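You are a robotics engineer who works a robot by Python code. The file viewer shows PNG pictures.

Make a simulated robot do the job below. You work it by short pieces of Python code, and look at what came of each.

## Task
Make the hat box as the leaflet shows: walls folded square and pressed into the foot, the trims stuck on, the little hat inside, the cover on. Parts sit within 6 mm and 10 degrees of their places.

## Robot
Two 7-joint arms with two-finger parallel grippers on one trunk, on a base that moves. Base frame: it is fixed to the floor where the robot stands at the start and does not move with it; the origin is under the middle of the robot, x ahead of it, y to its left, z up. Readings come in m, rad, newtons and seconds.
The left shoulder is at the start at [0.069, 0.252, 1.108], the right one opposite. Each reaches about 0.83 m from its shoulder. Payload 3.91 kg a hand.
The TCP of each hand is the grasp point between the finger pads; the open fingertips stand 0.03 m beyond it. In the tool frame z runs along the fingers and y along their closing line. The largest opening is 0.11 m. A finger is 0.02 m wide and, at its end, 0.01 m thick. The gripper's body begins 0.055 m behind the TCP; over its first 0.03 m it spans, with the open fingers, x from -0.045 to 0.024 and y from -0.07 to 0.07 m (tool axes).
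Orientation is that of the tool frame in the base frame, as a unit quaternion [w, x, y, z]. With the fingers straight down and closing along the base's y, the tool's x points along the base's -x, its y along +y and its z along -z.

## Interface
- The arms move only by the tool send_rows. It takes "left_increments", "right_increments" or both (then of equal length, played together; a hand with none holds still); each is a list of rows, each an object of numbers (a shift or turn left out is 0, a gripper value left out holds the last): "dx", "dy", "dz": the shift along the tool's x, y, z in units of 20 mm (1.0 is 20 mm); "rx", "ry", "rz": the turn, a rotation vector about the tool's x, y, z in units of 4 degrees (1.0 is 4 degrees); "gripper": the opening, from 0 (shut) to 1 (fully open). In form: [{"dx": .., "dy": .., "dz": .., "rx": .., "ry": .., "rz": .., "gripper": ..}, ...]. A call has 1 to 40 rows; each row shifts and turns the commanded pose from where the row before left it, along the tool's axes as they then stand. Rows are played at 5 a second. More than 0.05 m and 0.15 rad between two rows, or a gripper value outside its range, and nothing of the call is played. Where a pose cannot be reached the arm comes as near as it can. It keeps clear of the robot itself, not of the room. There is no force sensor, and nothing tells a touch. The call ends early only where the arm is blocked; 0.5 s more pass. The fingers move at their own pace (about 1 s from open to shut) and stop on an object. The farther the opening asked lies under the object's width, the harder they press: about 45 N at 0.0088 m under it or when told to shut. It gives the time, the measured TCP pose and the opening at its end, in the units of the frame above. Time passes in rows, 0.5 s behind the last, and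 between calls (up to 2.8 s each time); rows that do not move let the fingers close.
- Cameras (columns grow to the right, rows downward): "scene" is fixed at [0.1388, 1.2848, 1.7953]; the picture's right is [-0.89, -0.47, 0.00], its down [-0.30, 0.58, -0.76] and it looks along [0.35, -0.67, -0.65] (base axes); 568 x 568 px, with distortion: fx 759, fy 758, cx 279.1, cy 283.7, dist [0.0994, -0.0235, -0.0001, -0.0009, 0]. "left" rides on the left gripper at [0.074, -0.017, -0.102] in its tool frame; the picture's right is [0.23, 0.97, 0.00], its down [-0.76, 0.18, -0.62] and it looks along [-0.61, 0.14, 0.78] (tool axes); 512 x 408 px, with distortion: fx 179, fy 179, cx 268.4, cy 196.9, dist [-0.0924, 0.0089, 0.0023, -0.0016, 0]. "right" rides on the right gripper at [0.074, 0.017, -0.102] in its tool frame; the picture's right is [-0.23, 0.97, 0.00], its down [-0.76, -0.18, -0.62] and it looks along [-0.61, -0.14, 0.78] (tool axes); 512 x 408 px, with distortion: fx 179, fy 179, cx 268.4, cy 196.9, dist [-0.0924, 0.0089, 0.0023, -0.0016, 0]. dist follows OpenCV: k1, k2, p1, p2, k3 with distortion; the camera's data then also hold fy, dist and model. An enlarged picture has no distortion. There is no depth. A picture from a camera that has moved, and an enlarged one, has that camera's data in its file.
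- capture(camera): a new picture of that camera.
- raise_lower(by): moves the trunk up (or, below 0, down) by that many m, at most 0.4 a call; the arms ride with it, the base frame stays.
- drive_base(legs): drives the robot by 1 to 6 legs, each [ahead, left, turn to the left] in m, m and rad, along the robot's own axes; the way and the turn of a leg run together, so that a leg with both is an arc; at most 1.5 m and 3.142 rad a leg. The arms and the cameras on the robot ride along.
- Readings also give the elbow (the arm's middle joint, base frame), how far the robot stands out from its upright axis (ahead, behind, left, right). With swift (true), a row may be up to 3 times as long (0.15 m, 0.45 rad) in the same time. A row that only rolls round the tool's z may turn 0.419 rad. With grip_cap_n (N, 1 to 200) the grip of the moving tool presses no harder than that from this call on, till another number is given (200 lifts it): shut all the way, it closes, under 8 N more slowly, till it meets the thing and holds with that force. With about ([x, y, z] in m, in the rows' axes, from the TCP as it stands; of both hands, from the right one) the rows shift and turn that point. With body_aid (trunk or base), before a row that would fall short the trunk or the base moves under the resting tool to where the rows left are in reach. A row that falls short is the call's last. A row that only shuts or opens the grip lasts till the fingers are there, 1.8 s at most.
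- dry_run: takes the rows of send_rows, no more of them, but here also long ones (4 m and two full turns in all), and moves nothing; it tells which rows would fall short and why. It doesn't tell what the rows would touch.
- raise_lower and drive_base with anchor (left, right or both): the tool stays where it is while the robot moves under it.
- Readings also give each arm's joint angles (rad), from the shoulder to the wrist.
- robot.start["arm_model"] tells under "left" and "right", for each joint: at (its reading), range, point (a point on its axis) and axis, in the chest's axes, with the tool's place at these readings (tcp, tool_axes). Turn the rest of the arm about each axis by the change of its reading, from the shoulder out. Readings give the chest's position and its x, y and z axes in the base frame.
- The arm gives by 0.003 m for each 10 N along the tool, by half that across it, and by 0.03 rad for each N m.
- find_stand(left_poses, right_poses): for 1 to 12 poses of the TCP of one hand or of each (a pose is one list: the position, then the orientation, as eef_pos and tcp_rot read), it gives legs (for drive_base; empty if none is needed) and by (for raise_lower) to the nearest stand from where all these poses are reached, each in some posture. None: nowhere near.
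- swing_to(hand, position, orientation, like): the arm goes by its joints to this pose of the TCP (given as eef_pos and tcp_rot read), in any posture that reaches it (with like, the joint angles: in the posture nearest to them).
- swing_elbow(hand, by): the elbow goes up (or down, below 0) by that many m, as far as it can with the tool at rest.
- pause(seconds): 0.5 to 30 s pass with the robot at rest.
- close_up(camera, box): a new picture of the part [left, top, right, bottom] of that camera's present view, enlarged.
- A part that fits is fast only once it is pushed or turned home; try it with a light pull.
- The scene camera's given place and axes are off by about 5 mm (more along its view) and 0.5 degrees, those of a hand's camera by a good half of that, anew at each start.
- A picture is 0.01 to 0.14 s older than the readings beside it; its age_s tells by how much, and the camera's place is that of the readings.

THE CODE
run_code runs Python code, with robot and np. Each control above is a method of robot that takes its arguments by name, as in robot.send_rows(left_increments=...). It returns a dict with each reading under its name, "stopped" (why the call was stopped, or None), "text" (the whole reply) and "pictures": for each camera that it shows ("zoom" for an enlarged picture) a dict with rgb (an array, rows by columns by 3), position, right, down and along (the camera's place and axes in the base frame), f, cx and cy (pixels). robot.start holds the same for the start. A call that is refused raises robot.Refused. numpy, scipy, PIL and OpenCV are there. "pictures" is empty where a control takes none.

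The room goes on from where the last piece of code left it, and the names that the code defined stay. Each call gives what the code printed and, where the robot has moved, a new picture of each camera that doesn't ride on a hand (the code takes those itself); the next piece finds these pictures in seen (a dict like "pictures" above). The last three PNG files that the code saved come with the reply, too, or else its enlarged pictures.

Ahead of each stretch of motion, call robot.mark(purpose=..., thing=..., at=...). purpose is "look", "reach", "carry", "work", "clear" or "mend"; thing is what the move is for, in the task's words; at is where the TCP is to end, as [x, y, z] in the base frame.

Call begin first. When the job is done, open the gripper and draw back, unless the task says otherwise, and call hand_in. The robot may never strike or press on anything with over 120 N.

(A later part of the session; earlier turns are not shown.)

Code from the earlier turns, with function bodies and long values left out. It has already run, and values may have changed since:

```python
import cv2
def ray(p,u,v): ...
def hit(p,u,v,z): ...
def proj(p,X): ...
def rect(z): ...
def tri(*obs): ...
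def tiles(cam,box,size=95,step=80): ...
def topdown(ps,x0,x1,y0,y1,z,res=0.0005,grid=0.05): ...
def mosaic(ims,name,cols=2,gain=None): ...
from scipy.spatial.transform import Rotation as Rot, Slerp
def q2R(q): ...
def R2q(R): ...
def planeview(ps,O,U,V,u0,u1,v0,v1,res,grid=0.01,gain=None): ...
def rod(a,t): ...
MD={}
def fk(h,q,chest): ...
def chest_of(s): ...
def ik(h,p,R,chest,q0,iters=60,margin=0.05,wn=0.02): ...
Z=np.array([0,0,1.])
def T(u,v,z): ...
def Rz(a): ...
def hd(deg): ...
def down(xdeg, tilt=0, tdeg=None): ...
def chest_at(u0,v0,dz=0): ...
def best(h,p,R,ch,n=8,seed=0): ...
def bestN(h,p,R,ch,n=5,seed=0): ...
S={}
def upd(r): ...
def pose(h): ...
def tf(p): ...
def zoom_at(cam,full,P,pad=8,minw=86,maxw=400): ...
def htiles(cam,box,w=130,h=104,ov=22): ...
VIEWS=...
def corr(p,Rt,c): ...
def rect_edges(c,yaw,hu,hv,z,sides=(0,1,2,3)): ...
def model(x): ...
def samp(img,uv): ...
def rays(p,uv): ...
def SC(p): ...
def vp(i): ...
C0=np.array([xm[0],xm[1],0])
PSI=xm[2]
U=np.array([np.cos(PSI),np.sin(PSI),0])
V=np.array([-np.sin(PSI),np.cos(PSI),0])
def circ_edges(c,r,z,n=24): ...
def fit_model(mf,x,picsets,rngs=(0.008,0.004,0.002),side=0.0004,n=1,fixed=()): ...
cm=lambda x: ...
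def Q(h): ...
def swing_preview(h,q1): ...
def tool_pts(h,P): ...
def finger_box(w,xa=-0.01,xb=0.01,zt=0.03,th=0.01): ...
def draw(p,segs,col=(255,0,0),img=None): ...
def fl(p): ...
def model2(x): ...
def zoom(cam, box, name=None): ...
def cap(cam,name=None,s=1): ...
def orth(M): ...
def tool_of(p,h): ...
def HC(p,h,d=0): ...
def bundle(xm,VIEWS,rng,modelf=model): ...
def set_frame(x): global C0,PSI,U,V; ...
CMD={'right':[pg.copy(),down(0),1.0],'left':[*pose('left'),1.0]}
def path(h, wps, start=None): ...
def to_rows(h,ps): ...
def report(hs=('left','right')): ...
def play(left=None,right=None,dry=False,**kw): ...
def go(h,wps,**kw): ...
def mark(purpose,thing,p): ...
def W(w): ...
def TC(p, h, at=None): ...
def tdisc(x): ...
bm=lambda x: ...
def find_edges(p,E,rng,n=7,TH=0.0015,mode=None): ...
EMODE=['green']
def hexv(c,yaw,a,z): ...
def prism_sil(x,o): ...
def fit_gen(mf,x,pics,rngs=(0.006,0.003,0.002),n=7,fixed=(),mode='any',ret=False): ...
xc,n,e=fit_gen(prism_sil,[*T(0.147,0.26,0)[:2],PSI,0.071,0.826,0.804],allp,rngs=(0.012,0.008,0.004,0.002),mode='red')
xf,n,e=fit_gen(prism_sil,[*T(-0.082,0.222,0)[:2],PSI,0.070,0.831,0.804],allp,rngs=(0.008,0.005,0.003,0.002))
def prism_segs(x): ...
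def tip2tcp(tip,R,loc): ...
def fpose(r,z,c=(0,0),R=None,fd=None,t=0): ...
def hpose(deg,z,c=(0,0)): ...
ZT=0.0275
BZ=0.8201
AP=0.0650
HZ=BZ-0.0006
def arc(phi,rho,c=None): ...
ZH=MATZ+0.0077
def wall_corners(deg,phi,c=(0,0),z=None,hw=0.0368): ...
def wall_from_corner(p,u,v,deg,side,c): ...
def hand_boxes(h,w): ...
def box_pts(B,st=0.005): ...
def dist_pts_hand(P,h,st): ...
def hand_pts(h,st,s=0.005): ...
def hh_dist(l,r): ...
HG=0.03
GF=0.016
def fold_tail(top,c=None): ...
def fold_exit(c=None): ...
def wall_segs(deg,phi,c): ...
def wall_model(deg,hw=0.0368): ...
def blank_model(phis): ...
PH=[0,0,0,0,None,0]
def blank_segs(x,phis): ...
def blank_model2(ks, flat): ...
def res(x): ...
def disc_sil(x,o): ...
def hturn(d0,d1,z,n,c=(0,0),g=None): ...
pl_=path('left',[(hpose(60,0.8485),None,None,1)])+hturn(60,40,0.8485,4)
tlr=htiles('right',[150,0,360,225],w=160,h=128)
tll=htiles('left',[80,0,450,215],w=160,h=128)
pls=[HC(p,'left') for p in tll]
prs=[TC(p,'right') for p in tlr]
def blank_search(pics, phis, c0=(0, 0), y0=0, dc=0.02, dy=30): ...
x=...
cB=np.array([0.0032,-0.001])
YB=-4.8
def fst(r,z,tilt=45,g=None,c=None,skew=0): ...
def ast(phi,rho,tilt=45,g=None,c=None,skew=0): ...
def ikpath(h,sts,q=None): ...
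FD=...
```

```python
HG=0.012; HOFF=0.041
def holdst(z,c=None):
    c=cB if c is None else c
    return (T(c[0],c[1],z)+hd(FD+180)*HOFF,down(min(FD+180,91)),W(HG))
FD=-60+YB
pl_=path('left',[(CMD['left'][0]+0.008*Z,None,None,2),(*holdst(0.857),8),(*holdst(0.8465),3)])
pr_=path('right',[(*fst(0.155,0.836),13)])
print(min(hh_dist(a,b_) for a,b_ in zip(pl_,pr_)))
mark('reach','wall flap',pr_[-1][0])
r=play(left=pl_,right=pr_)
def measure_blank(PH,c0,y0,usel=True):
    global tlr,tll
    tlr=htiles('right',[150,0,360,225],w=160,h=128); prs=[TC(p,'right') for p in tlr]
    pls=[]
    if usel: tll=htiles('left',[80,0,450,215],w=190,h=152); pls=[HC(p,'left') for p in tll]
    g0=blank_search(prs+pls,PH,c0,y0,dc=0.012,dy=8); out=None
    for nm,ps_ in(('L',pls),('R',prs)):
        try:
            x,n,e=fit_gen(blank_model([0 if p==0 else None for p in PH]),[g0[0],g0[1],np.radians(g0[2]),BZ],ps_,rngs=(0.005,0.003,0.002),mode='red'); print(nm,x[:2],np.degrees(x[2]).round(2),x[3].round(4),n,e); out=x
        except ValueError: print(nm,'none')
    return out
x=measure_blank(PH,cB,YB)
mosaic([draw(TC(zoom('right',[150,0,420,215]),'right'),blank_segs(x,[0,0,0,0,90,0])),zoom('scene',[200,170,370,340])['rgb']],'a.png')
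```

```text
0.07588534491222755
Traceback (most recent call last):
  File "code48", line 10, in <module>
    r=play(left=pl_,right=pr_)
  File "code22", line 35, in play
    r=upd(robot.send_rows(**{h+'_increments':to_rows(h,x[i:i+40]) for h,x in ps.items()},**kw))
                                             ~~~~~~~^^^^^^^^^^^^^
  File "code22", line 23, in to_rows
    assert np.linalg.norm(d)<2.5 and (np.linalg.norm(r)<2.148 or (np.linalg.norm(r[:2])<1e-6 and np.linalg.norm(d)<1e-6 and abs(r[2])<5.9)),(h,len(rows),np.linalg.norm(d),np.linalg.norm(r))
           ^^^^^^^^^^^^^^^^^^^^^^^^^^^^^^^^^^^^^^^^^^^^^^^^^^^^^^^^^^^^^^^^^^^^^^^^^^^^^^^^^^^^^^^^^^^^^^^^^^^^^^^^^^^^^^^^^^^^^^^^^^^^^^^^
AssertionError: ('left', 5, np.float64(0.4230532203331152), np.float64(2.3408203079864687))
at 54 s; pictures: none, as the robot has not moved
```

```python
_path0=path
def path(h,wps,start=None,vmax=0.046,wmax=0.143):
    wps=[list(w) for w in wps]
    for it in range(200):
        ps=_path0(h,wps,start); prev=[CMD[h] if start is None else start]+ps[:-1]
        bad=[i for i,(a,b_) in enumerate(zip(prev,ps)) if np.linalg.norm(a[0]-b_[0])>vmax or np.linalg.norm(Rot.from_matrix(a[1].T@b_[1]).as_rotvec())>wmax]
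        if not bad: return ps
        wps[int(np.searchsorted(np.cumsum([w[3] for w in wps]),bad[0]+1))][3]+=1
pl_=path('left',[(CMD['left'][0]+0.008*Z,None,None,2),(*holdst(0.857),8),(*holdst(0.8465),3)])
pr_=path('right',[(*fst(0.155,0.836),len(pl_))])
print(len(pl_),min(hh_dist(a,b_) for a,b_ in zip(pl_,pr_)))
mark('reach','wall flap',pr_[-1][0])
r=play(left=pl_,right=pr_)
def measure_blank(PH,c0,y0,usel=True):
    global tlr,tll
    tlr=htiles('right',[150,0,360,225],w=160,h=128); prs=[TC(p,'right') for p in tlr]
    pls=[]
    if usel: tll=htiles('left',[80,0,450,215],w=190,h=152); pls=[HC(p,'left') for p in tll]
    g0=blank_search(prs+pls,PH,c0,y0,dc=0.012,dy=8); out=None
    for nm,ps_ in(('L',pls),('R',prs)):
        try:
            x,n,e=fit_gen(blank_model([0 if p==0 else None for p in PH]),[g0[0],g0[1],np.radians(g0[2]),BZ],ps_,rngs=(0.005,0.003,0.002),mode='red'); print(nm,x[:2],np.degrees(x[2]).round(2),x[3].round(4),n,e); out=x
        except ValueError: print(nm,'none')
    return out
x=measure_blank(PH,cB,YB)
mosaic([draw(TC(zoom('right',[150,0,420,215]),'right'),blank_segs(x,[0,0,0,0,90,0])),zoom('scene',[200,170,370,340])['rgb']],'a.png')
```

```text
15 0.07601981042112624
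t 57.1
left at [-0.0144  0.0352  0.8511] err mm [-0.1 -0.9  4.6] rot err deg [-0.16 -0.01 -0.25] grip 0.0119 q [ 2.02  0.27 -1.72  1.57 -1.63  1.4   2.9 ]
right at [ 0.0742 -0.1541  0.8601] err mm [-0.9 -0.4 -1. ] rot err deg [ 0.39 -0.12 -0.06] grip 0.0155 q [ 1.79  0.52 -1.4   0.98 -1.    1.48 -0.07]
L [ 0.0055 -0.0011] -4.99 0.8203 125 0.1
R [ 0.005  -0.0002] -5.42 0.8195 97 0.12
at 57 s; pictures: scene, a.png
```

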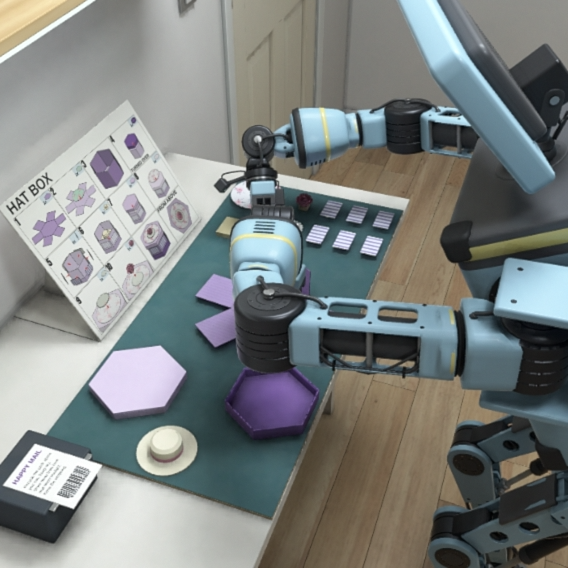

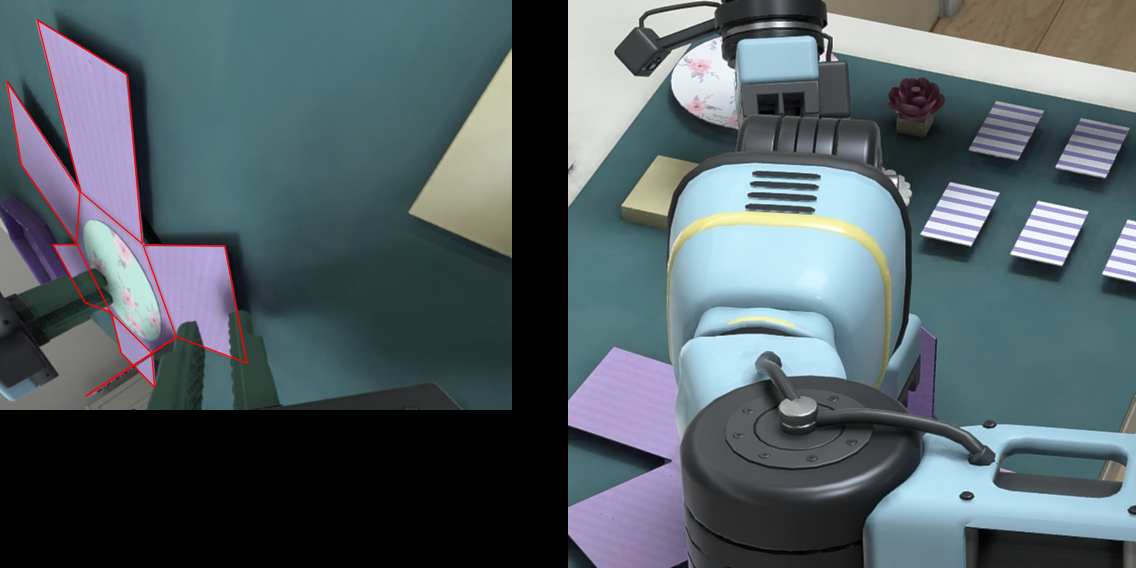

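```python
def fold_wps(top,dz=0,dwell=3):
    zh=ZH+dz
    return [(*fst(0.150,zh+0.003),4),(*fst(0.146,zh),2),(*fst(0.1415,zh+0.0003),2),(*ast(10,0.0755),2),(*ast(28,0.073),2),(*ast(52,0.0705),2),(*ast(80,0.069,49),3),(*ast(105,0.070,55),3),(*ast(top,0.070,55),4),(None,None,None,dwell)]
def meas_wall(p,g,x,k):
    o=fit_gen(wall_model(60*k+np.degrees(x[2])),[np.radians(g),x[0],x[1],x[3]-0.0006,0],[p],rngs=(0.008,0.004,0.002),fixed=(1,2,3,4)); return round(np.degrees(o[0][0]),1),o[1],o[2]
cB=x[:2].copy(); YB=np.degrees(x[2]); FD=-60+YB; xB=x.copy()
pr_=path('right',fold_wps(124.5,-0.0004))
mark('work','wall',pr_[-1][0])
r=play(right=pr_)
pa=zoom('right',[170,60,390,235])
mark('clear','wall',fst(0.11,0.893,47)[0])
r=go('right',fold_exit())
pb=zoom('right',[150,40,390,231])
x=measure_blank([0,0,0,0,90,90],cB,YB)
print(meas_wall(HC(pa,'right'),126,xB,5),meas_wall(TC(pb,'right'),86,x,5))
mosaic([draw(HC(pa,'right'),wall_segs(FD,126,cB)),draw(TC(pb,'right'),blank_segs(x,[0,0,0,0,90,90]))],'a.png')
```

```text
t 62.6
right at [ 0.0218 -0.0409  0.9001] err mm [-1.3 -1.4  0.6] rot err deg [-0.29  0.11 -0.22] grip 0.0156 q [ 1.76  0.5  -1.37  1.29 -0.92  1.27  0.18]
t 64.9
right at [ 0.0577 -0.1129  0.917 ] err mm [ 0.8  0.7 -0.6] rot err deg [ 0.23  0.15 -0.01] grip 0.0159 q [ 1.84  0.55 -1.38  1.17 -0.96  1.43  0.12]
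L [ 0.0055 -0.0009] -4.97 0.8203 124 0.1
R [ 0.0045 -0.0021] -4.92 0.8195 107 0.11
(np.float64(119.1), 18, 0.57) (np.float64(84.7), 13, 0.23)
at 65 s; pictures: scene, a.png
```

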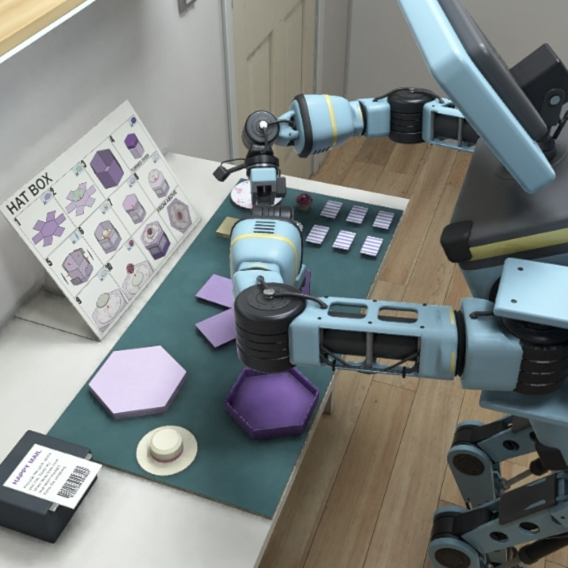

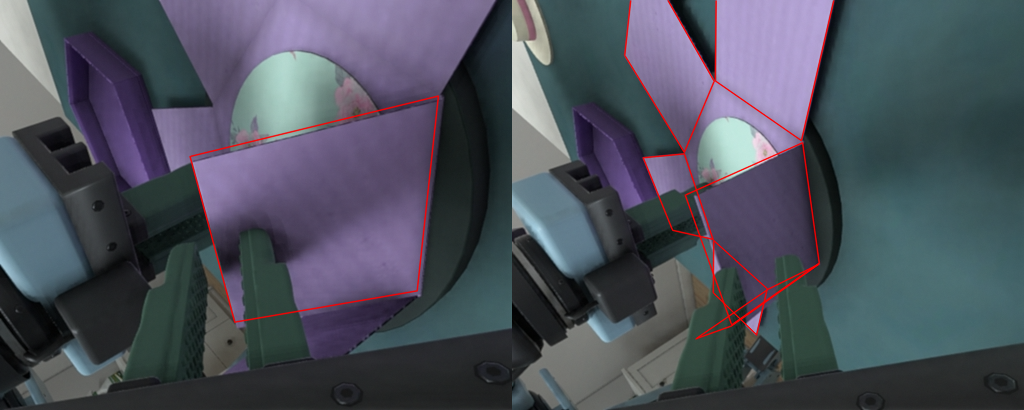

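```python
pb=zoom('right',[215,75,345,179]); sb=zoom('scene',[255,235,335,315]); pl2=zoom('left',[100,100,420,355])
p1=TC(pb,'right'); p2=SC(sb)
im1=draw(p1,blank_segs(x,[0,0,0,0,90,90])); im2=draw(p2,blank_segs([0.005,-0.001,np.radians(-5)],[0,0,0,0,90,90]))
mosaic([cv2.resize(i,None,fx=1.5,fy=1.5,interpolation=cv2.INTER_CUBIC) for i in(im1,im2,pb['rgb'],sb['rgb'])],'a.png',gain=0.7)
```

```text
at 65 s; pictures: a.png
```

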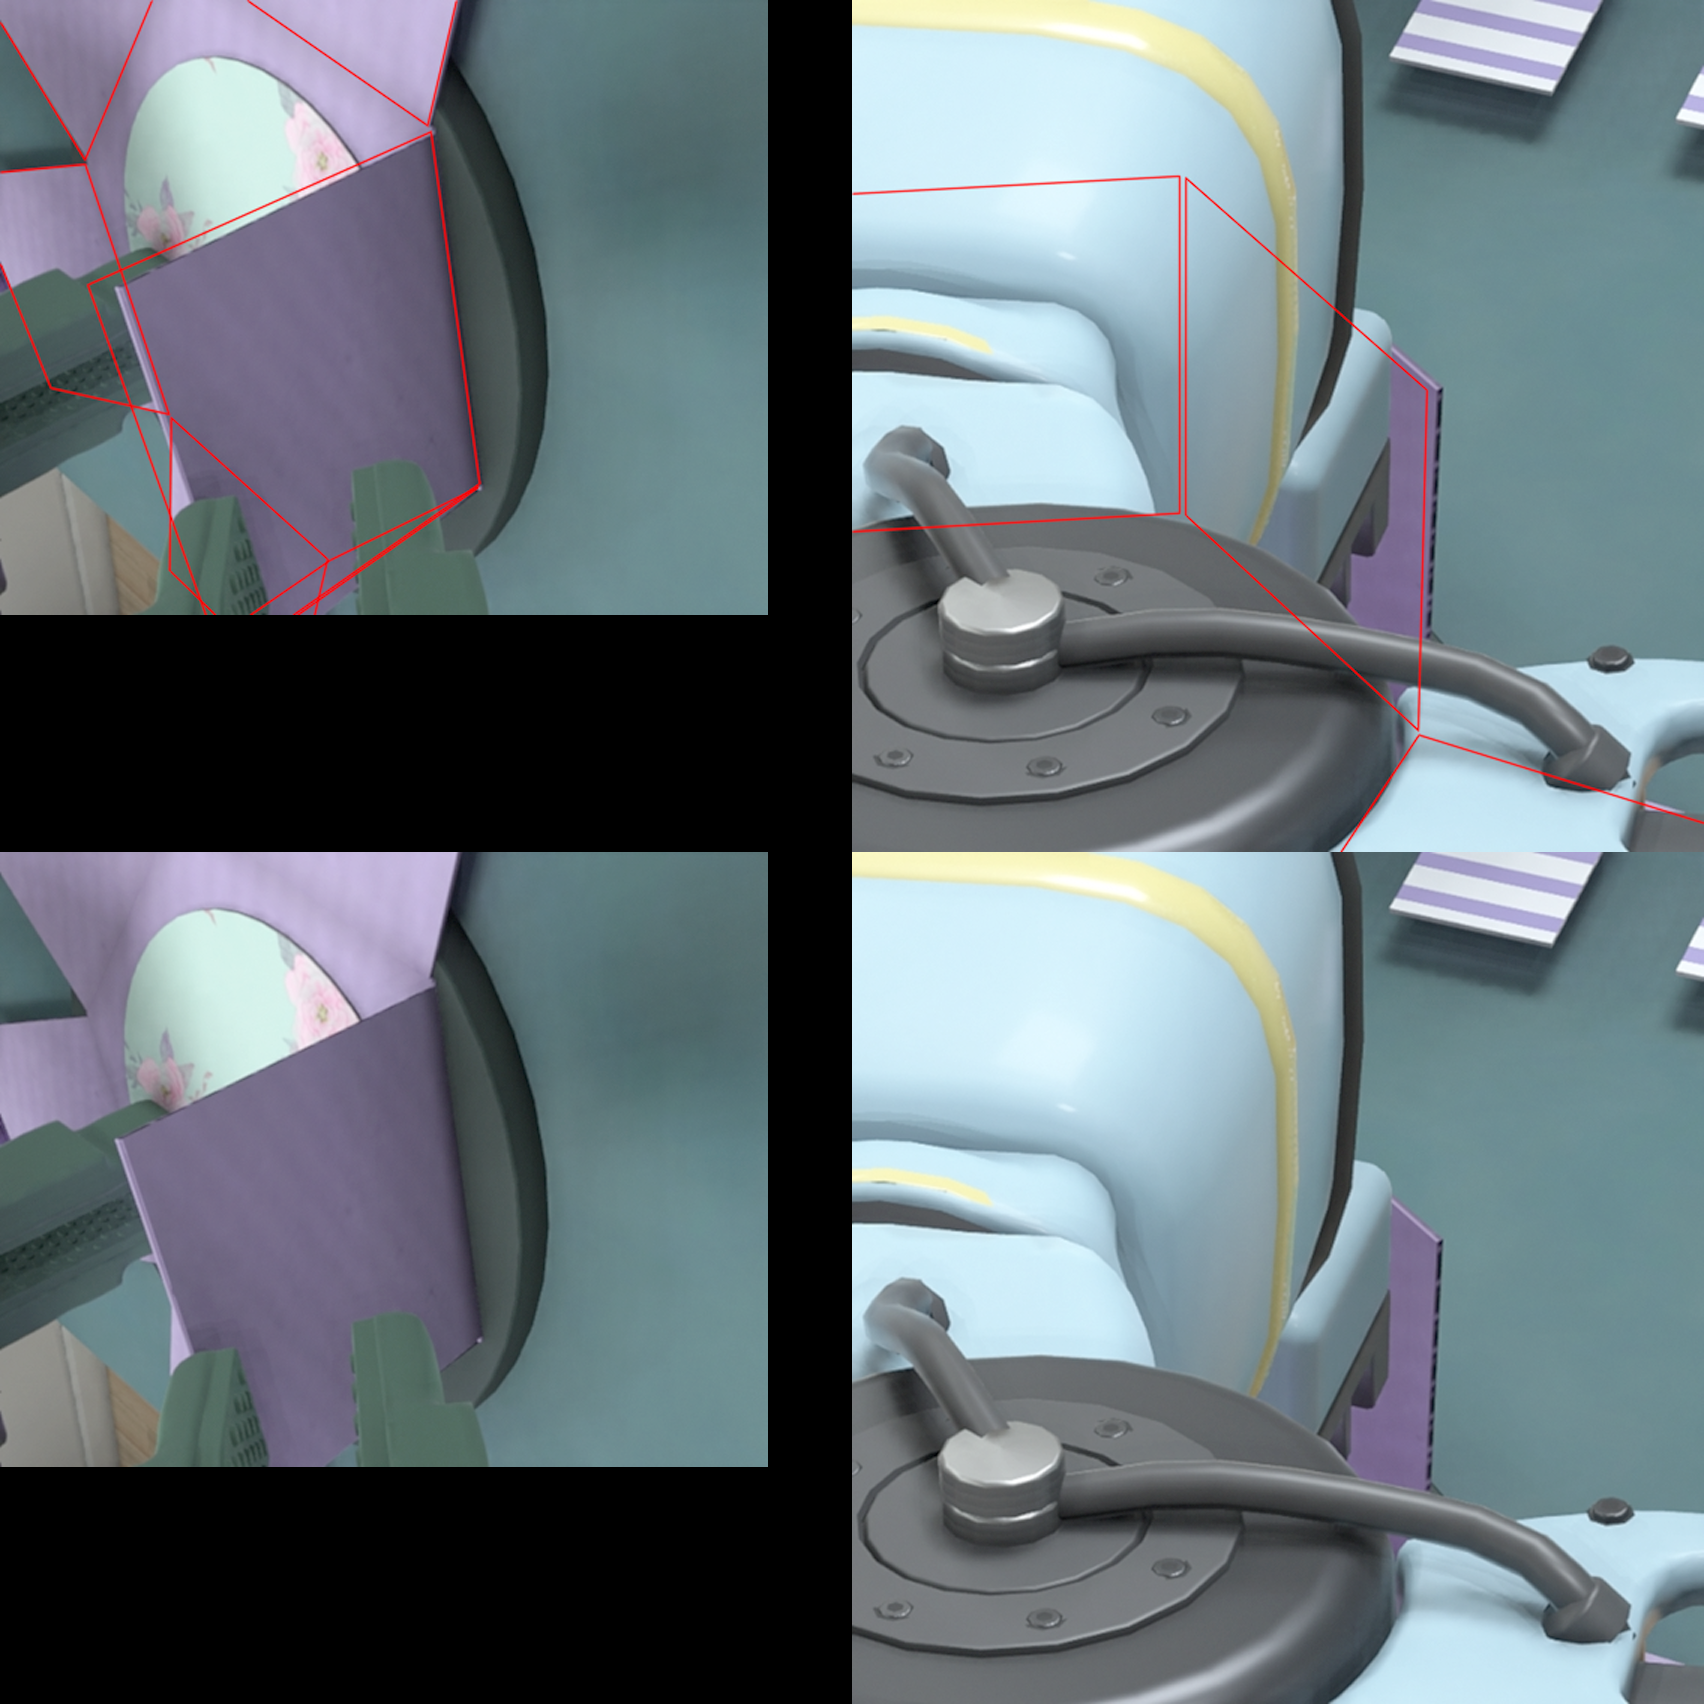

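```python
cB=np.array([0.005,-0.001]); YB=-5.0
def pinch(deg,z,g,c=None,r=0.0662,side=90):
    c=cB if c is None else c
    return (T(c[0],c[1],z)+hd(deg)*r,down(deg+side),W(g))
def seq(h,*parts):
    out=[]; st=None
    for p in parts:
        ps=path(h,p,start=st) if len(p[0])==4 else p
        out+=ps; st=out[-1]
    return out
def pad(ps,n): return ps+[ps[-1]]*(n-len(ps))
def mind(a,b_):
    n=max(len(a),len(b_)); return round(min(hh_dist(i,j) for i,j in zip(pad(a,n),pad(b_,n)))*1000,1)
def box_cloud(c,yaw,phis,z=None):
    P=[]
    for k,ph in enumerate(phis):
        w=np.array(wall_corners(60*k+yaw,ph,c,z)); s,t=np.meshgrid(np.linspace(0,1,17),np.linspace(0,1,16)); P.append(w[0]+s.ravel()[:,None]*(w[1]-w[0])+t.ravel()[:,None]*(w[3]-w[0]))
    return np.vstack(P)
def mincl(h,ps,P): return [round(dist_pts_hand(P,h,s)*1000) for s in ps]
WD=-120+YB
pl_=path('left',[(T(0.0,0.01,0.925),down(50),W(0.02),8),(*pinch(WD,0.942,0.03),11),(*pinch(WD,0.907,0.03),4)])
FD=-130; cN=np.array([0.004,-0.003])
pr_=path('right',[(*fst(0.16,0.86,c=cN,skew=0),12),(*fst(0.16,0.84,c=cN),3)])
print(len(pl_),len(pr_),mind(pl_,pr_)); P=box_cloud(cB,YB,[0,0,0,0,88.5,86]); print(mincl('left',pl_,P)); print(mincl('right',pr_,P))
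for o in ikpath('right',[fst(0.16,0.84,c=cN),fst(0.15,ZH,c=cN),ast(60,0.07,c=cN),ast(126,0.07,55,c=cN)]): print(*o)
play(left=pl_,right=pr_,dry=True)
```

```text
26 15 50.9
[9, 15, 26, 40, 54, 66, 64, 61, 56, 49, 42, 34, 26, 19, 13, 12, 13, 14, 15, 18, 20, 21, 17, 14, 14, 14]
[23, 20, 16, 11, 11, 19, 33, 46, 58, 68, 74, 76, 76, 77, 77]
0.0 0.0 0.08 3 [ 1.54  1.12 -1.46  2.44 -2.44  0.82  2.21] [-0.29 -0.53  1.03] [-0.19 -0.24  1.  ]
0.0 0.0 0.14 3 [ 1.48  1.07 -1.47  2.38 -2.51  0.8   2.21] [-0.29 -0.52  1.02] [-0.19 -0.23  0.98]
0.0 0.0 0.17 3 [ 1.65  0.92 -1.39  2.34 -2.3   0.96  2.22] [-0.24 -0.49  1.03] [-0.16 -0.19  1.04]
0.0 0.0 0.35 3 [ 1.57  0.76 -1.37  2.17 -2.51  0.83  2.26] [-0.21 -0.45  1.  ] [-0.12 -0.15  1.01]
dry: every row is in reach
at 65 s; pictures: scene
```

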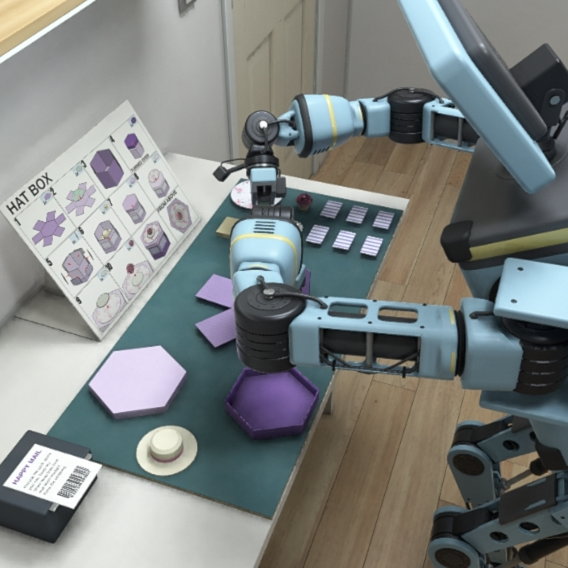

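```python
pl_=path('left',[(CMD['left'][0]+0.014*Z,None,None,2),(T(0.0,0.005,0.928),down(45),W(0.02),7),(*pinch(WD,0.942,0.03),10),(*pinch(WD,0.907,0.03),4)])
FD=-124
pr_=path('right',[(*fst(0.135,0.89,c=cN),1)]); 
FDs=FD; FD=-94; mid=fst(0.15,0.885,c=cN); FD=FDs
pr_=path('right',[(*mid,8),(*fst(0.156,0.84,c=cN),9)])
print(len(pl_),len(pr_),mind(pl_,pr_),min(mincl('left',pl_,P)),min(mincl('right',pr_,P)))
mark('reach','wall',pl_[-1][0])
r=play(left=pl_,right=pr_)
pl2=zoom('left',[130,60,400,275]); pb=zoom('right',[120,20,400,243])
mosaic([draw(TC(pl2,'left'),blank_segs([*cB,np.radians(YB)],[0,0,0,0,88.5,86])),draw(TC(pb,'right'),blank_segs([*cB,np.radians(YB)],[0,0,0,0,88.5,86]))],'a.png',gain=0.8)
```

```text
28 17 48.4 9 25
t 70.9
left at [-0.0326 -0.0549  0.9072] err mm [0.4 0.3 0.2] rot err deg [ 0.25  0.06 -0.14] grip 0.0301 q [ 2.08  0.03 -1.64  1.43 -1.56  1.51  0.79]
right at [-0.0921 -0.144   0.8639] err mm [-1.2 -0.3 -1.2] rot err deg [ 0.09  0.07 -0.06] grip 0.0159 q [ 1.66  1.14 -1.56  2.35 -2.24  0.69  1.99]
at 71 s; pictures: scene, a.png
```

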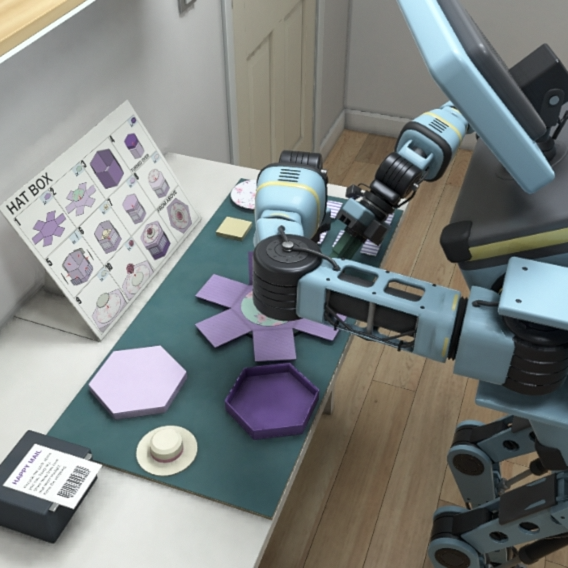

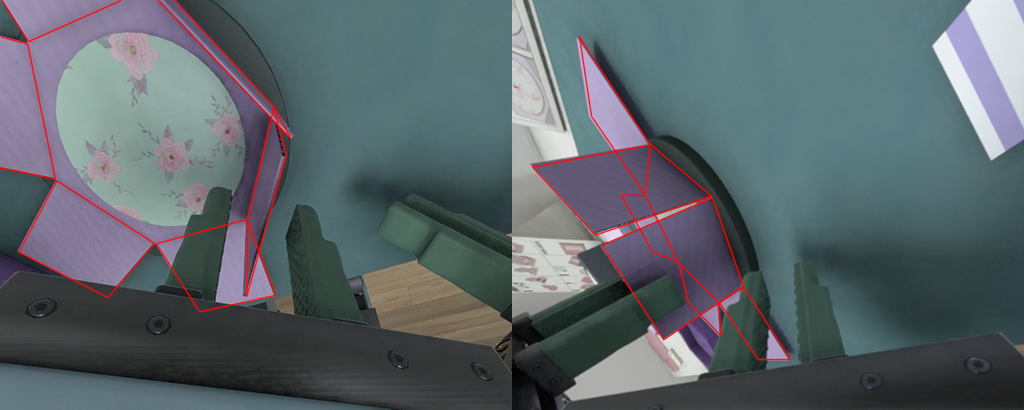

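```python
def turn_path(WD,dd,c0,c1,z,n,r=0.0662,side=90,g=0):
    s=np.linspace(0,1,n+1)[1:]; s=0.45*s+0.55*(3*s**2-2*s**3)
    return [pinch(WD+dd*k,z,g,c0+(c1-c0)*k,r,side) for k in s]
DD=121
pl_=path('left',[(None,None,0,2),(None,None,None,1)])+turn_path(WD,DD,cB,cN,0.9072,19)
print(mind(pl_,[tuple(CMD['right'])]))
mark('work','blank',pl_[-1][0])
r=play(left=pl_,grip_cap_n=20)
cB=cN.copy(); YB=-4; PH=[88.5,86,0,0,0,0]
x=measure_blank(PH,cB,YB)
pl2=zoom('left',[60,0,460,319]); pb=zoom('right',[120,20,400,243])
mosaic([draw(TC(pl2,'left'),blank_segs(x,PH)),draw(TC(pb,'right'),blank_segs(x,PH))],'a.png',gain=0.8)
```

```text
46.5
t 76.9
left at [ 0.0711 -0.0079  0.9074] err mm [ 1.1 -0.3  0.2] rot err deg [-0.16 -0.17  0.11] grip 0.0006 q [ 2.07  0.02 -1.63  1.06 -1.54  1.51  2.52]
L [ 0.0045 -0.0034] -4.09 0.8206 82 0.08
R [ 0.0048 -0.003 ] -3.89 0.8209 121 0.16
at 77 s; pictures: scene, a.png
```

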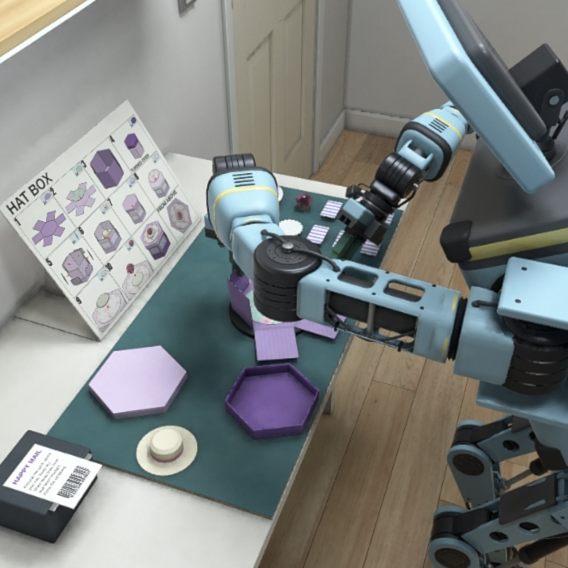

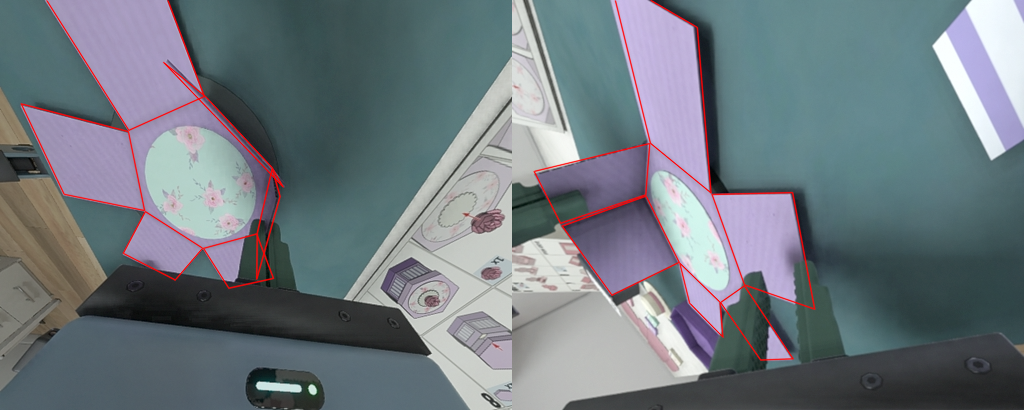

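```python
cB=x[:2].copy(); YB=np.degrees(x[2]); FD=-120+YB; xB=x.copy(); dzB=x[3]-BZ
P=box_cloud(cB,YB,PH)
up=CMD['left'][0]+0.034*Z
pl_=path('left',[(None,None,W(0.026),2),(up,None,None,4),(*holdst(0.93),6),(*holdst(0.858),5),(*holdst(0.8445),3)])
print(len(pl_),mincl('left',pl_,P))
mark('reach','blank',pl_[-1][0])
r=play(left=pl_,grip_cap_n=200)
def do_fold(top,k,PHn,exit_=None):
    global x,pa,pb
    pr_=path('right',fold_wps(top,dzB*0.7,dwell=2))
    mark('work','wall',pr_[-1][0])
    r=play(right=pr_)
    pa=zoom('right',[170,60,390,235])
    mark('clear','wall',fst(0.11,0.893,47)[0])
    r=go('right',fold_exit())
    pb=zoom('right',[150,40,390,231])
    print('rest',meas_wall(TC(pb,'right'),87,xB,k))
    mosaic([draw(HC(pa,'right'),wall_segs(FD,126,cB)),draw(TC(pb,'right'),blank_segs(xB,PHn))],'a.png')
do_fold(127,4,[88.5,86,0,0,90,0])
```

```text
20 [5, 11, 11, 11, 14, 18, 15, 13, 12, 17, 21, 20, 20, 18, 17, 16, 14, 7, 2, 0]
t 81.6
left at [0.0271 0.0321 0.8502] err mm [-0.6  1.   5.7] rot err deg [-0.22  0.13  0.19] grip 0.0118 q [ 2.    0.2  -1.69  1.37 -1.61  1.42  2.15]
t 86.9
right at [-0.0205 -0.0396  0.8999] err mm [-2.6 -2.7  2.2] rot err deg [-0.33  0.12  0.01] grip 0.0159 q [ 1.69  0.79 -1.47  2.13 -2.34  0.7   2.14]
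t 89.7
right at [-0.0643 -0.1076  0.9164] err mm [ 0.4 -1.2 -1.2] rot err deg [0.21 0.12 0.23] grip 0.0159 q [ 1.77  1.02 -1.48  2.31 -2.13  0.78  2.03]
rest (np.float64(80.5), 12, 0.52)
at 90 s; pictures: scene, a.png
```

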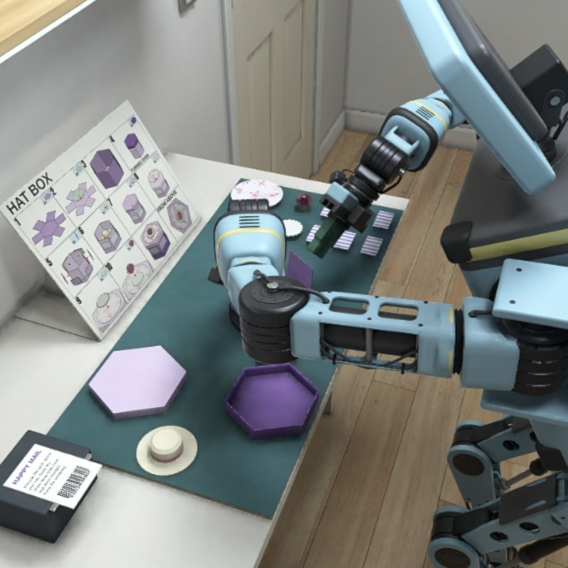

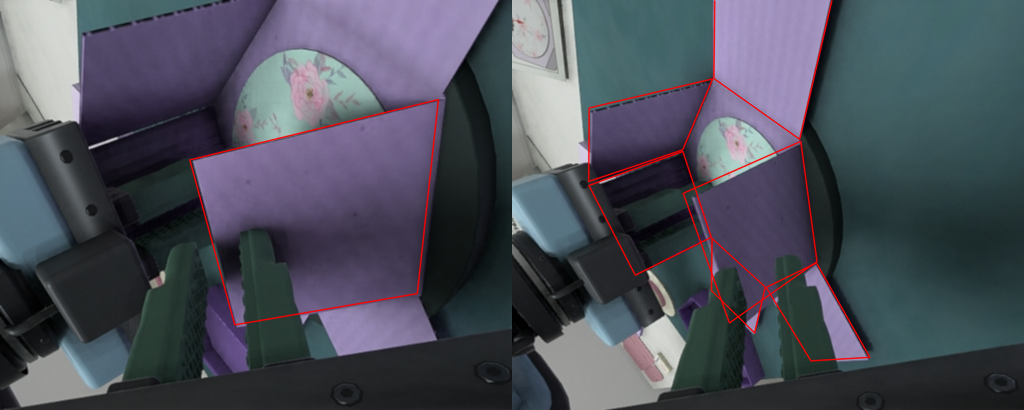

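```python
sb=zoom('scene',[260,235,340,315]); pb=zoom('right',[215,75,345,179])
x=measure_blank([88.5,86,0,0,90,0],cB,YB,usel=False)
print(meas_wall(SC(sb),84,x,4),meas_wall(TC(pb,'right'),84,x,4))
mosaic([cv2.resize(i,None,fx=1.5,fy=1.5,interpolation=cv2.INTER_CUBIC) for i in(draw(TC(pb,'right'),wall_segs(-120+np.degrees(x[2]),84,x[:2])),draw(SC(sb),wall_segs(-120+np.degrees(x[2]),84,x[:2])))],'a.png',gain=0.7)
```

```text
L none
R [ 0.0035 -0.0022] -3.65 0.8207 60 0.15
(np.float64(84.7), 20, 0.16) (np.float64(84.7), 13, 0.13)
at 90 s; pictures: a.png
```

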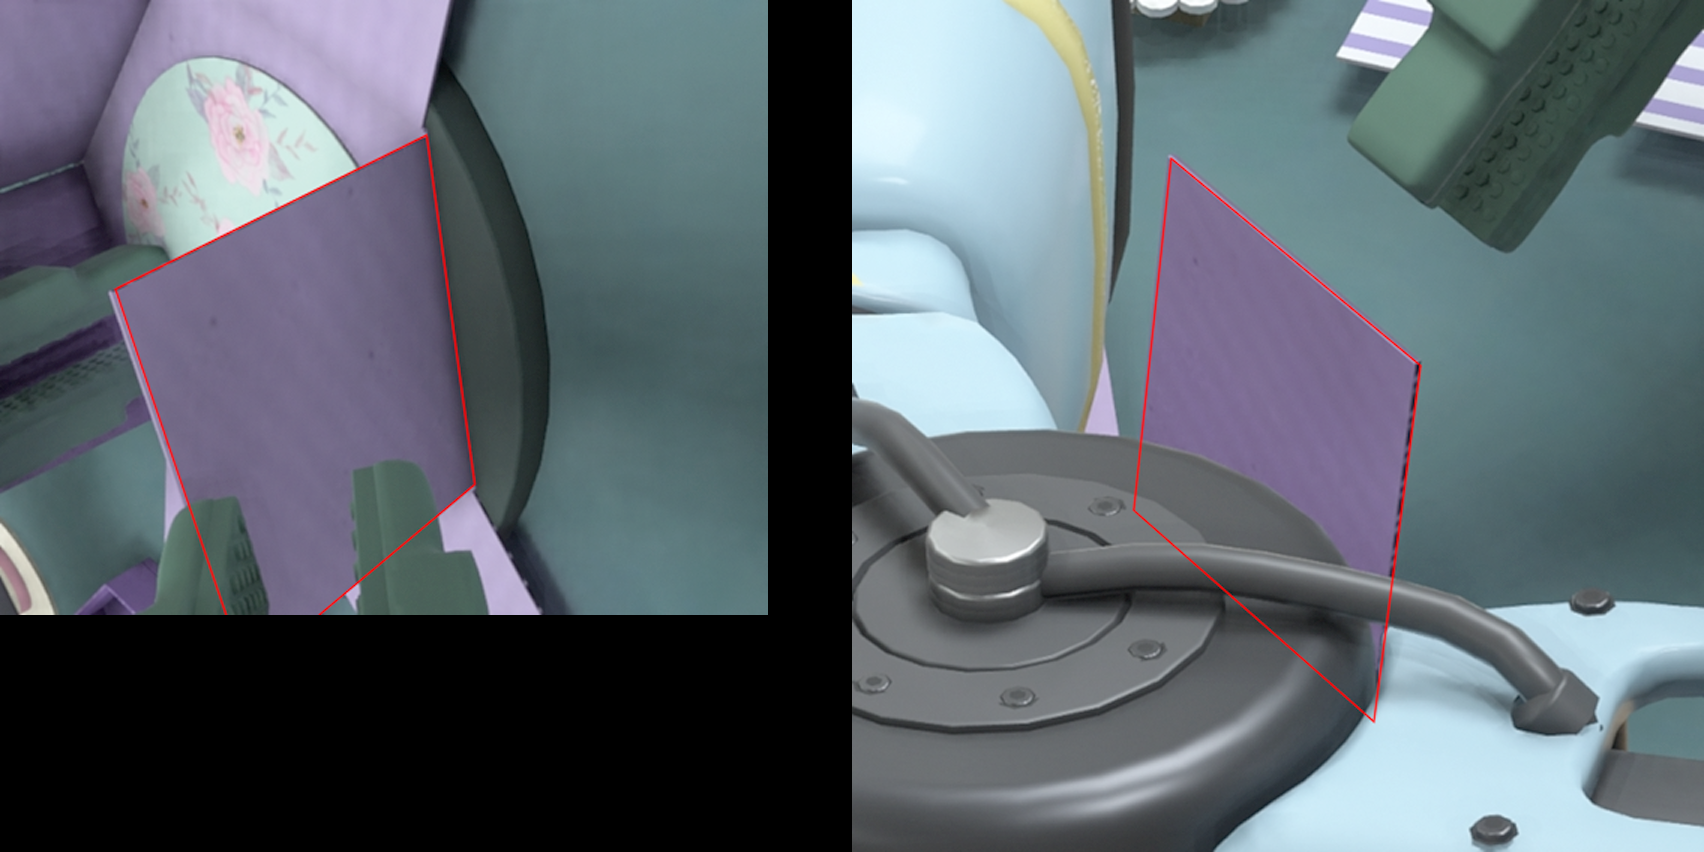

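```python
allp=sum([vp(i) for i in range(len(VIEWS))],[])
xf,n,e=fit_gen(prism_sil,[*xf[:4],0.8325,0.8085],allp,rngs=(0.003,0.002)); print('foot',tf(np.r_[xf[:2],0]),np.degrees(xf[2]-PSI),xf[3:],n,e)
xc,n,e=fit_gen(prism_sil,[*xc[:4],0.8255,0.8255],allp,rngs=(0.004,0.002),mode='red'); print('cover',tf(np.r_[xc[:2],0]),np.degrees(xc[2]-PSI),xc[3:],n,e)
zf=zoom('scene',[222,352,322,452]); zf2_=zoom('scene',[235,355,295,415])
fv=[p for p in vp(len(VIEWS)-1)]
i1=planeview(fv,[xf[0],xf[1],xf[4]],-V,-U,-0.09,0.09,-0.09,0.09,0.0002,gain=0.6)
i2=planeview([SC(zf)],[xf[0],xf[1],xf[4]],-V,-U,-0.09,0.09,-0.09,0.09,0.0002,gain=0.6)
mosaic([i1,i2],'a.png')
```

```text
foot [-0.0839  0.2186  0.    ] -1.3271963827174396 [0.0691 0.8326 0.8086] 310 0.23
cover [0.1497 0.255  0.    ] -0.03296499880694195 [0.0715 0.8259 0.8252] 138 0.11
at 90 s; pictures: a.png
```

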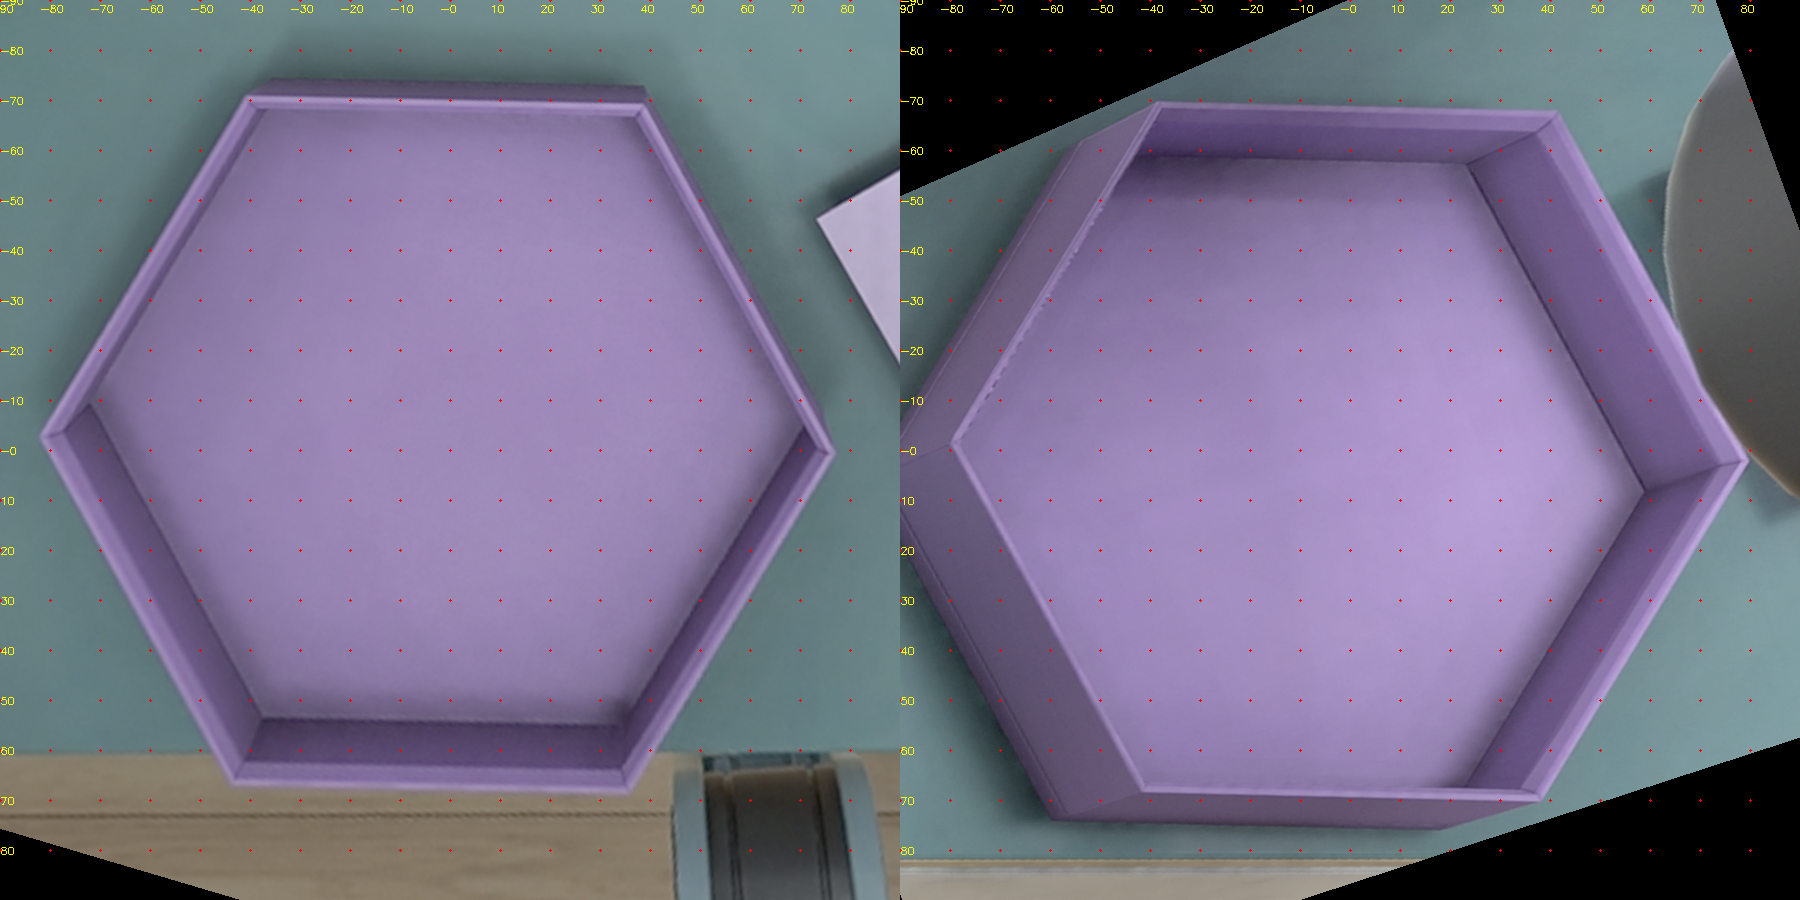

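```python
cB=x[:2].copy(); xB=x.copy()
pr_=path('right',[(*ast(76,0.0755,50),3),(*ast(105,0.071,55),3),(*ast(126,0.070,55),3),(None,None,None,1)])
mark('work','wall',pr_[-1][0])
r=play(right=pr_)
mark('clear','wall',fst(0.11,0.893,47)[0])
r=go('right',fold_exit())
sb=zoom('scene',[260,235,340,315]); pb=zoom('right',[215,75,345,179])
x=measure_blank([88.5,86,0,0,90,0],cB,YB,usel=False)
print(meas_wall(SC(sb),86,x,4),meas_wall(TC(pb,'right'),86,x,4))
mosaic([draw(TC(pb,'right'),wall_segs(-120+np.degrees(x[2]),84.7,x[:2])),draw(SC(sb),wall_segs(-120+np.degrees(x[2]),84.7,x[:2]))],'a.png',gain=0.7)
```

```text
t 91.9
right at [-0.0225 -0.0393  0.9013] err mm [-2.7 -2.4  2.8] rot err deg [-0.28 -0.1   0.13] grip 0.016 q [ 1.68  0.79 -1.46  2.13 -2.34  0.7   2.13]
t 94.0
right at [-0.0656 -0.1062  0.9166] err mm [ 0.4 -0.5 -1. ] rot err deg [0.25 0.18 0.08] grip 0.0159 q [ 1.8   1.02 -1.5   2.32 -2.14  0.78  2.05]
L none
R [ 0.0031 -0.0025] -3.6 0.8205 58 0.14
(np.float64(89.6), 20, 0.2) (np.float64(89.3), 15, 0.14)
at 94 s; pictures: scene, a.png
```

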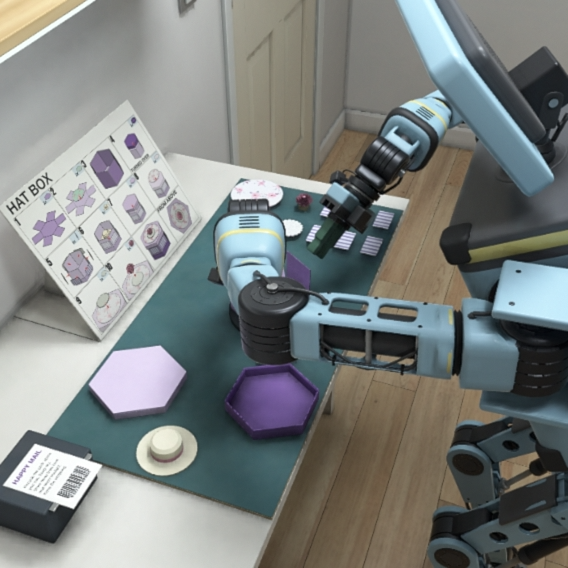

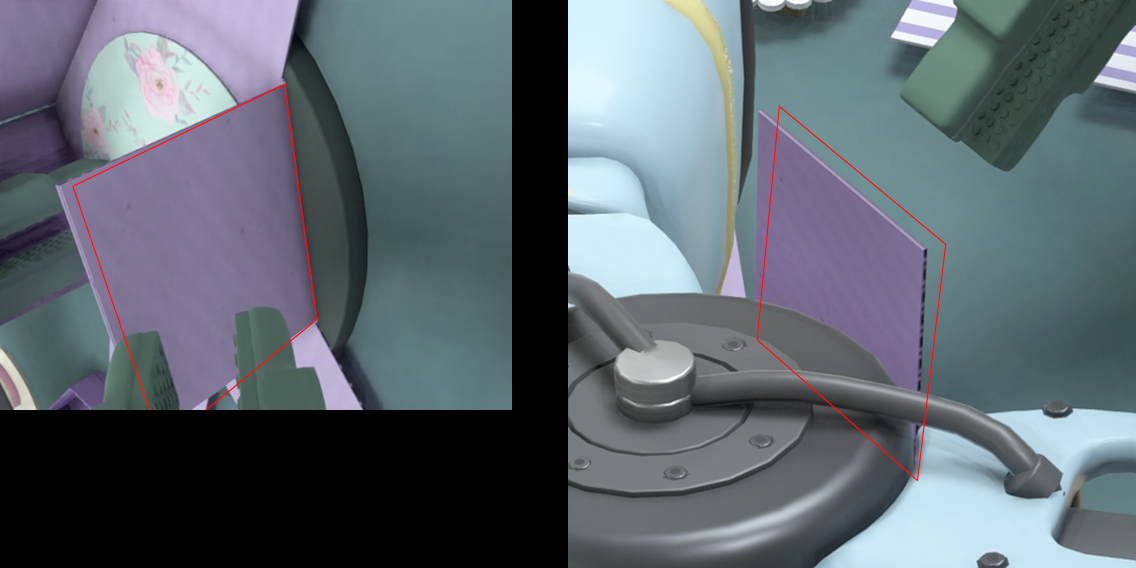

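```python
cB=np.array([0.0042,-0.0028]); YB=-3.9; PH=[88.5,85,0,0,89.5,0]
def to_second(PH):
    global FD
    FD=-60+YB; P=box_cloud(cB,YB,PH)
    pl_=path('left',[(CMD['left'][0]+0.0105*Z,None,None,2),(*holdst(0.856),7),(*holdst(0.8445),3)])
    FDs=FD; FD=FDs-32; mid=fst(0.14,0.88); FD=FDs
    pr_=path('right',[(*mid,6),(*fst(0.155,0.836),8)])
    print(len(pl_),len(pr_),mind(pl_,pr_),mincl('left',pl_,P),min(mincl('right',pr_,P)))
    mark('reach','wall flap',pr_[-1][0])
    return play(left=pl_,right=pr_)
r=to_second(PH)
x=measure_blank(PH,cB,YB)
mosaic([draw(TC(zoom('right',[150,0,420,215]),'right'),blank_segs(x,PH)),draw(HC(zoom('left',[100,20,420,275]),'left'),blank_segs(x,PH))],'a.png')
```

```text
12 14 90.1 [5, 11, 11, 11, 11, 12, 12, 12, 12, 9, 3, 0] 19
t 97.1
left at [-0.0136  0.0344  0.851 ] err mm [0.2 0.3 6.5] rot err deg [-0.24 -0.1  -0.09] grip 0.0118 q [ 2.    0.26 -1.7   1.57 -1.64  1.42  2.89]
right at [ 0.0786 -0.1545  0.8604] err mm [ 0.1 -0.2 -0.7] rot err deg [ 0.23 -0.11 -0.19] grip 0.0159 q [ 1.8   0.5  -1.42  0.93 -0.98  1.5  -0.11]
L [ 0.0026 -0.0048] -3.98 0.8196 92 0.05
R [ 0.0059 -0.0058] -4.25 0.8207 64 0.07
at 97 s; pictures: scene, a.png
```

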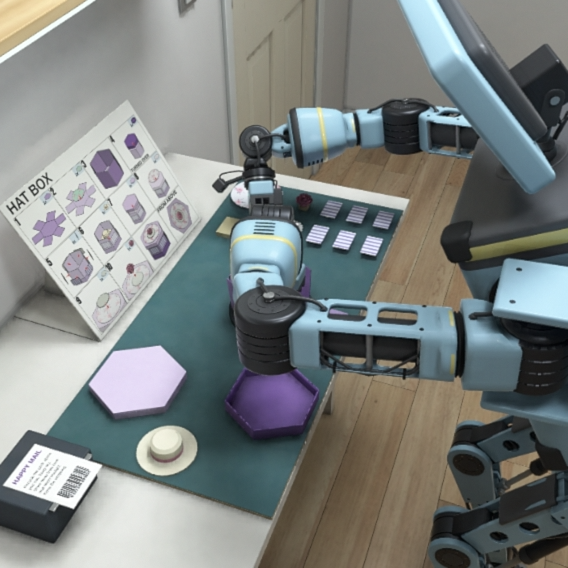

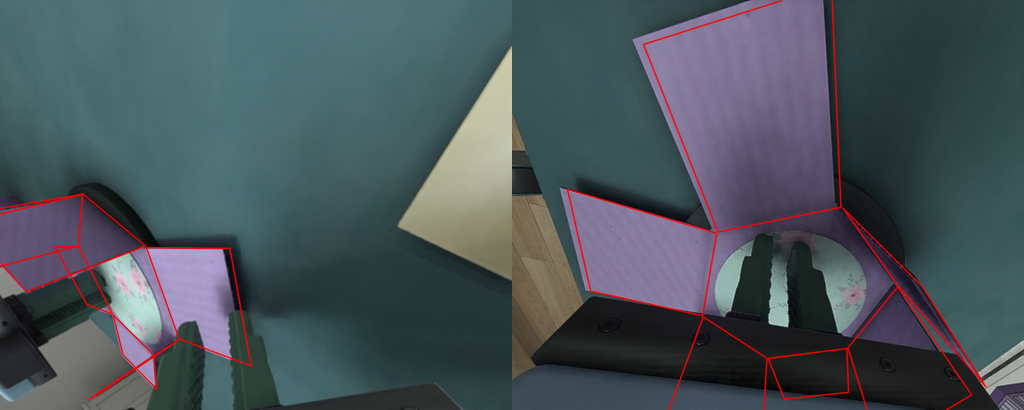

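```python
_fe=find_edges
def find_edges(p,E,rng,n=7,TH=0.0015,mode=None):
    mode=mode or EMODE[0]
    if mode!='purple': return _fe(p,E,rng,n,TH,mode)
    img=p['rgb'].astype(np.float32); H_,W_=img.shape[:2]; out=[]
    for ei,(a,b_,nr) in enumerate(E):
        for t in (np.linspace(0.15,0.85,n) if n>1 else [0.5]):
            X=a+(b_-a)*t
            if np.dot(X-p['position'],p['along'])<0.02: continue
            s=np.linspace(-rng,rng,81); uv=proj(p,X+s[:,None]*nr)
            if uv.min()<3 or uv[:,0].max()>W_-4 or uv[:,1].max()>H_-4 or np.linalg.norm(uv[0]-uv[-1])<4: continue
            f3=samp(img,uv[None])[0]; i_=np.median(f3[:8],0); o_=np.median(f3[-8:],0)
            if not(i_[0]>i_[1]+3 and i_[2]>i_[1]+8 and i_[0]>45 and o_[1]>o_[0]-1 and o_[2]>o_[0]-3 and o_[0]<0.8*i_[0]): continue
            g=-np.gradient(cv2.GaussianBlur(f3[None,:,0],(0,0),1.2)[0]); k=int(np.argmax(g[4:-4]))+4
            j=np.arange(max(k-4,0),min(k+5,81)); w=np.clip(g[j]-0.4*g[k],0,None); kk=(j*w).sum()/w.sum()
            out.append((ei,False,np.array([np.interp(kk,np.arange(81),uv[:,0]),np.interp(kk,np.arange(81),uv[:,1])])))
    return out
def measure_R(PH,c0,y0,show=True):
    pics=[TC(zoom('right',b_),'right') for b_ in([190,95,320,199],[150,0,410,207])]
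    x,n,e=fit_gen(blank_model([0 if p==0 else None for p in PH]),[*c0,np.radians(y0),BZ+0.0003],pics,rngs=(0.006,0.003,0.002),mode='purple',n=11,fixed=(2,))
    print('R',x[:2],x[3].round(4),n,e)
    if show: mosaic([draw(p,blank_segs(x,PH)) for p in pics],'a.png',gain=0.8)
    return x
x=measure_R(PH,cB,YB)
```

```text
R [ 0.003  -0.0022] 0.8195 63 0.13
at 97 s; pictures: a.png
```

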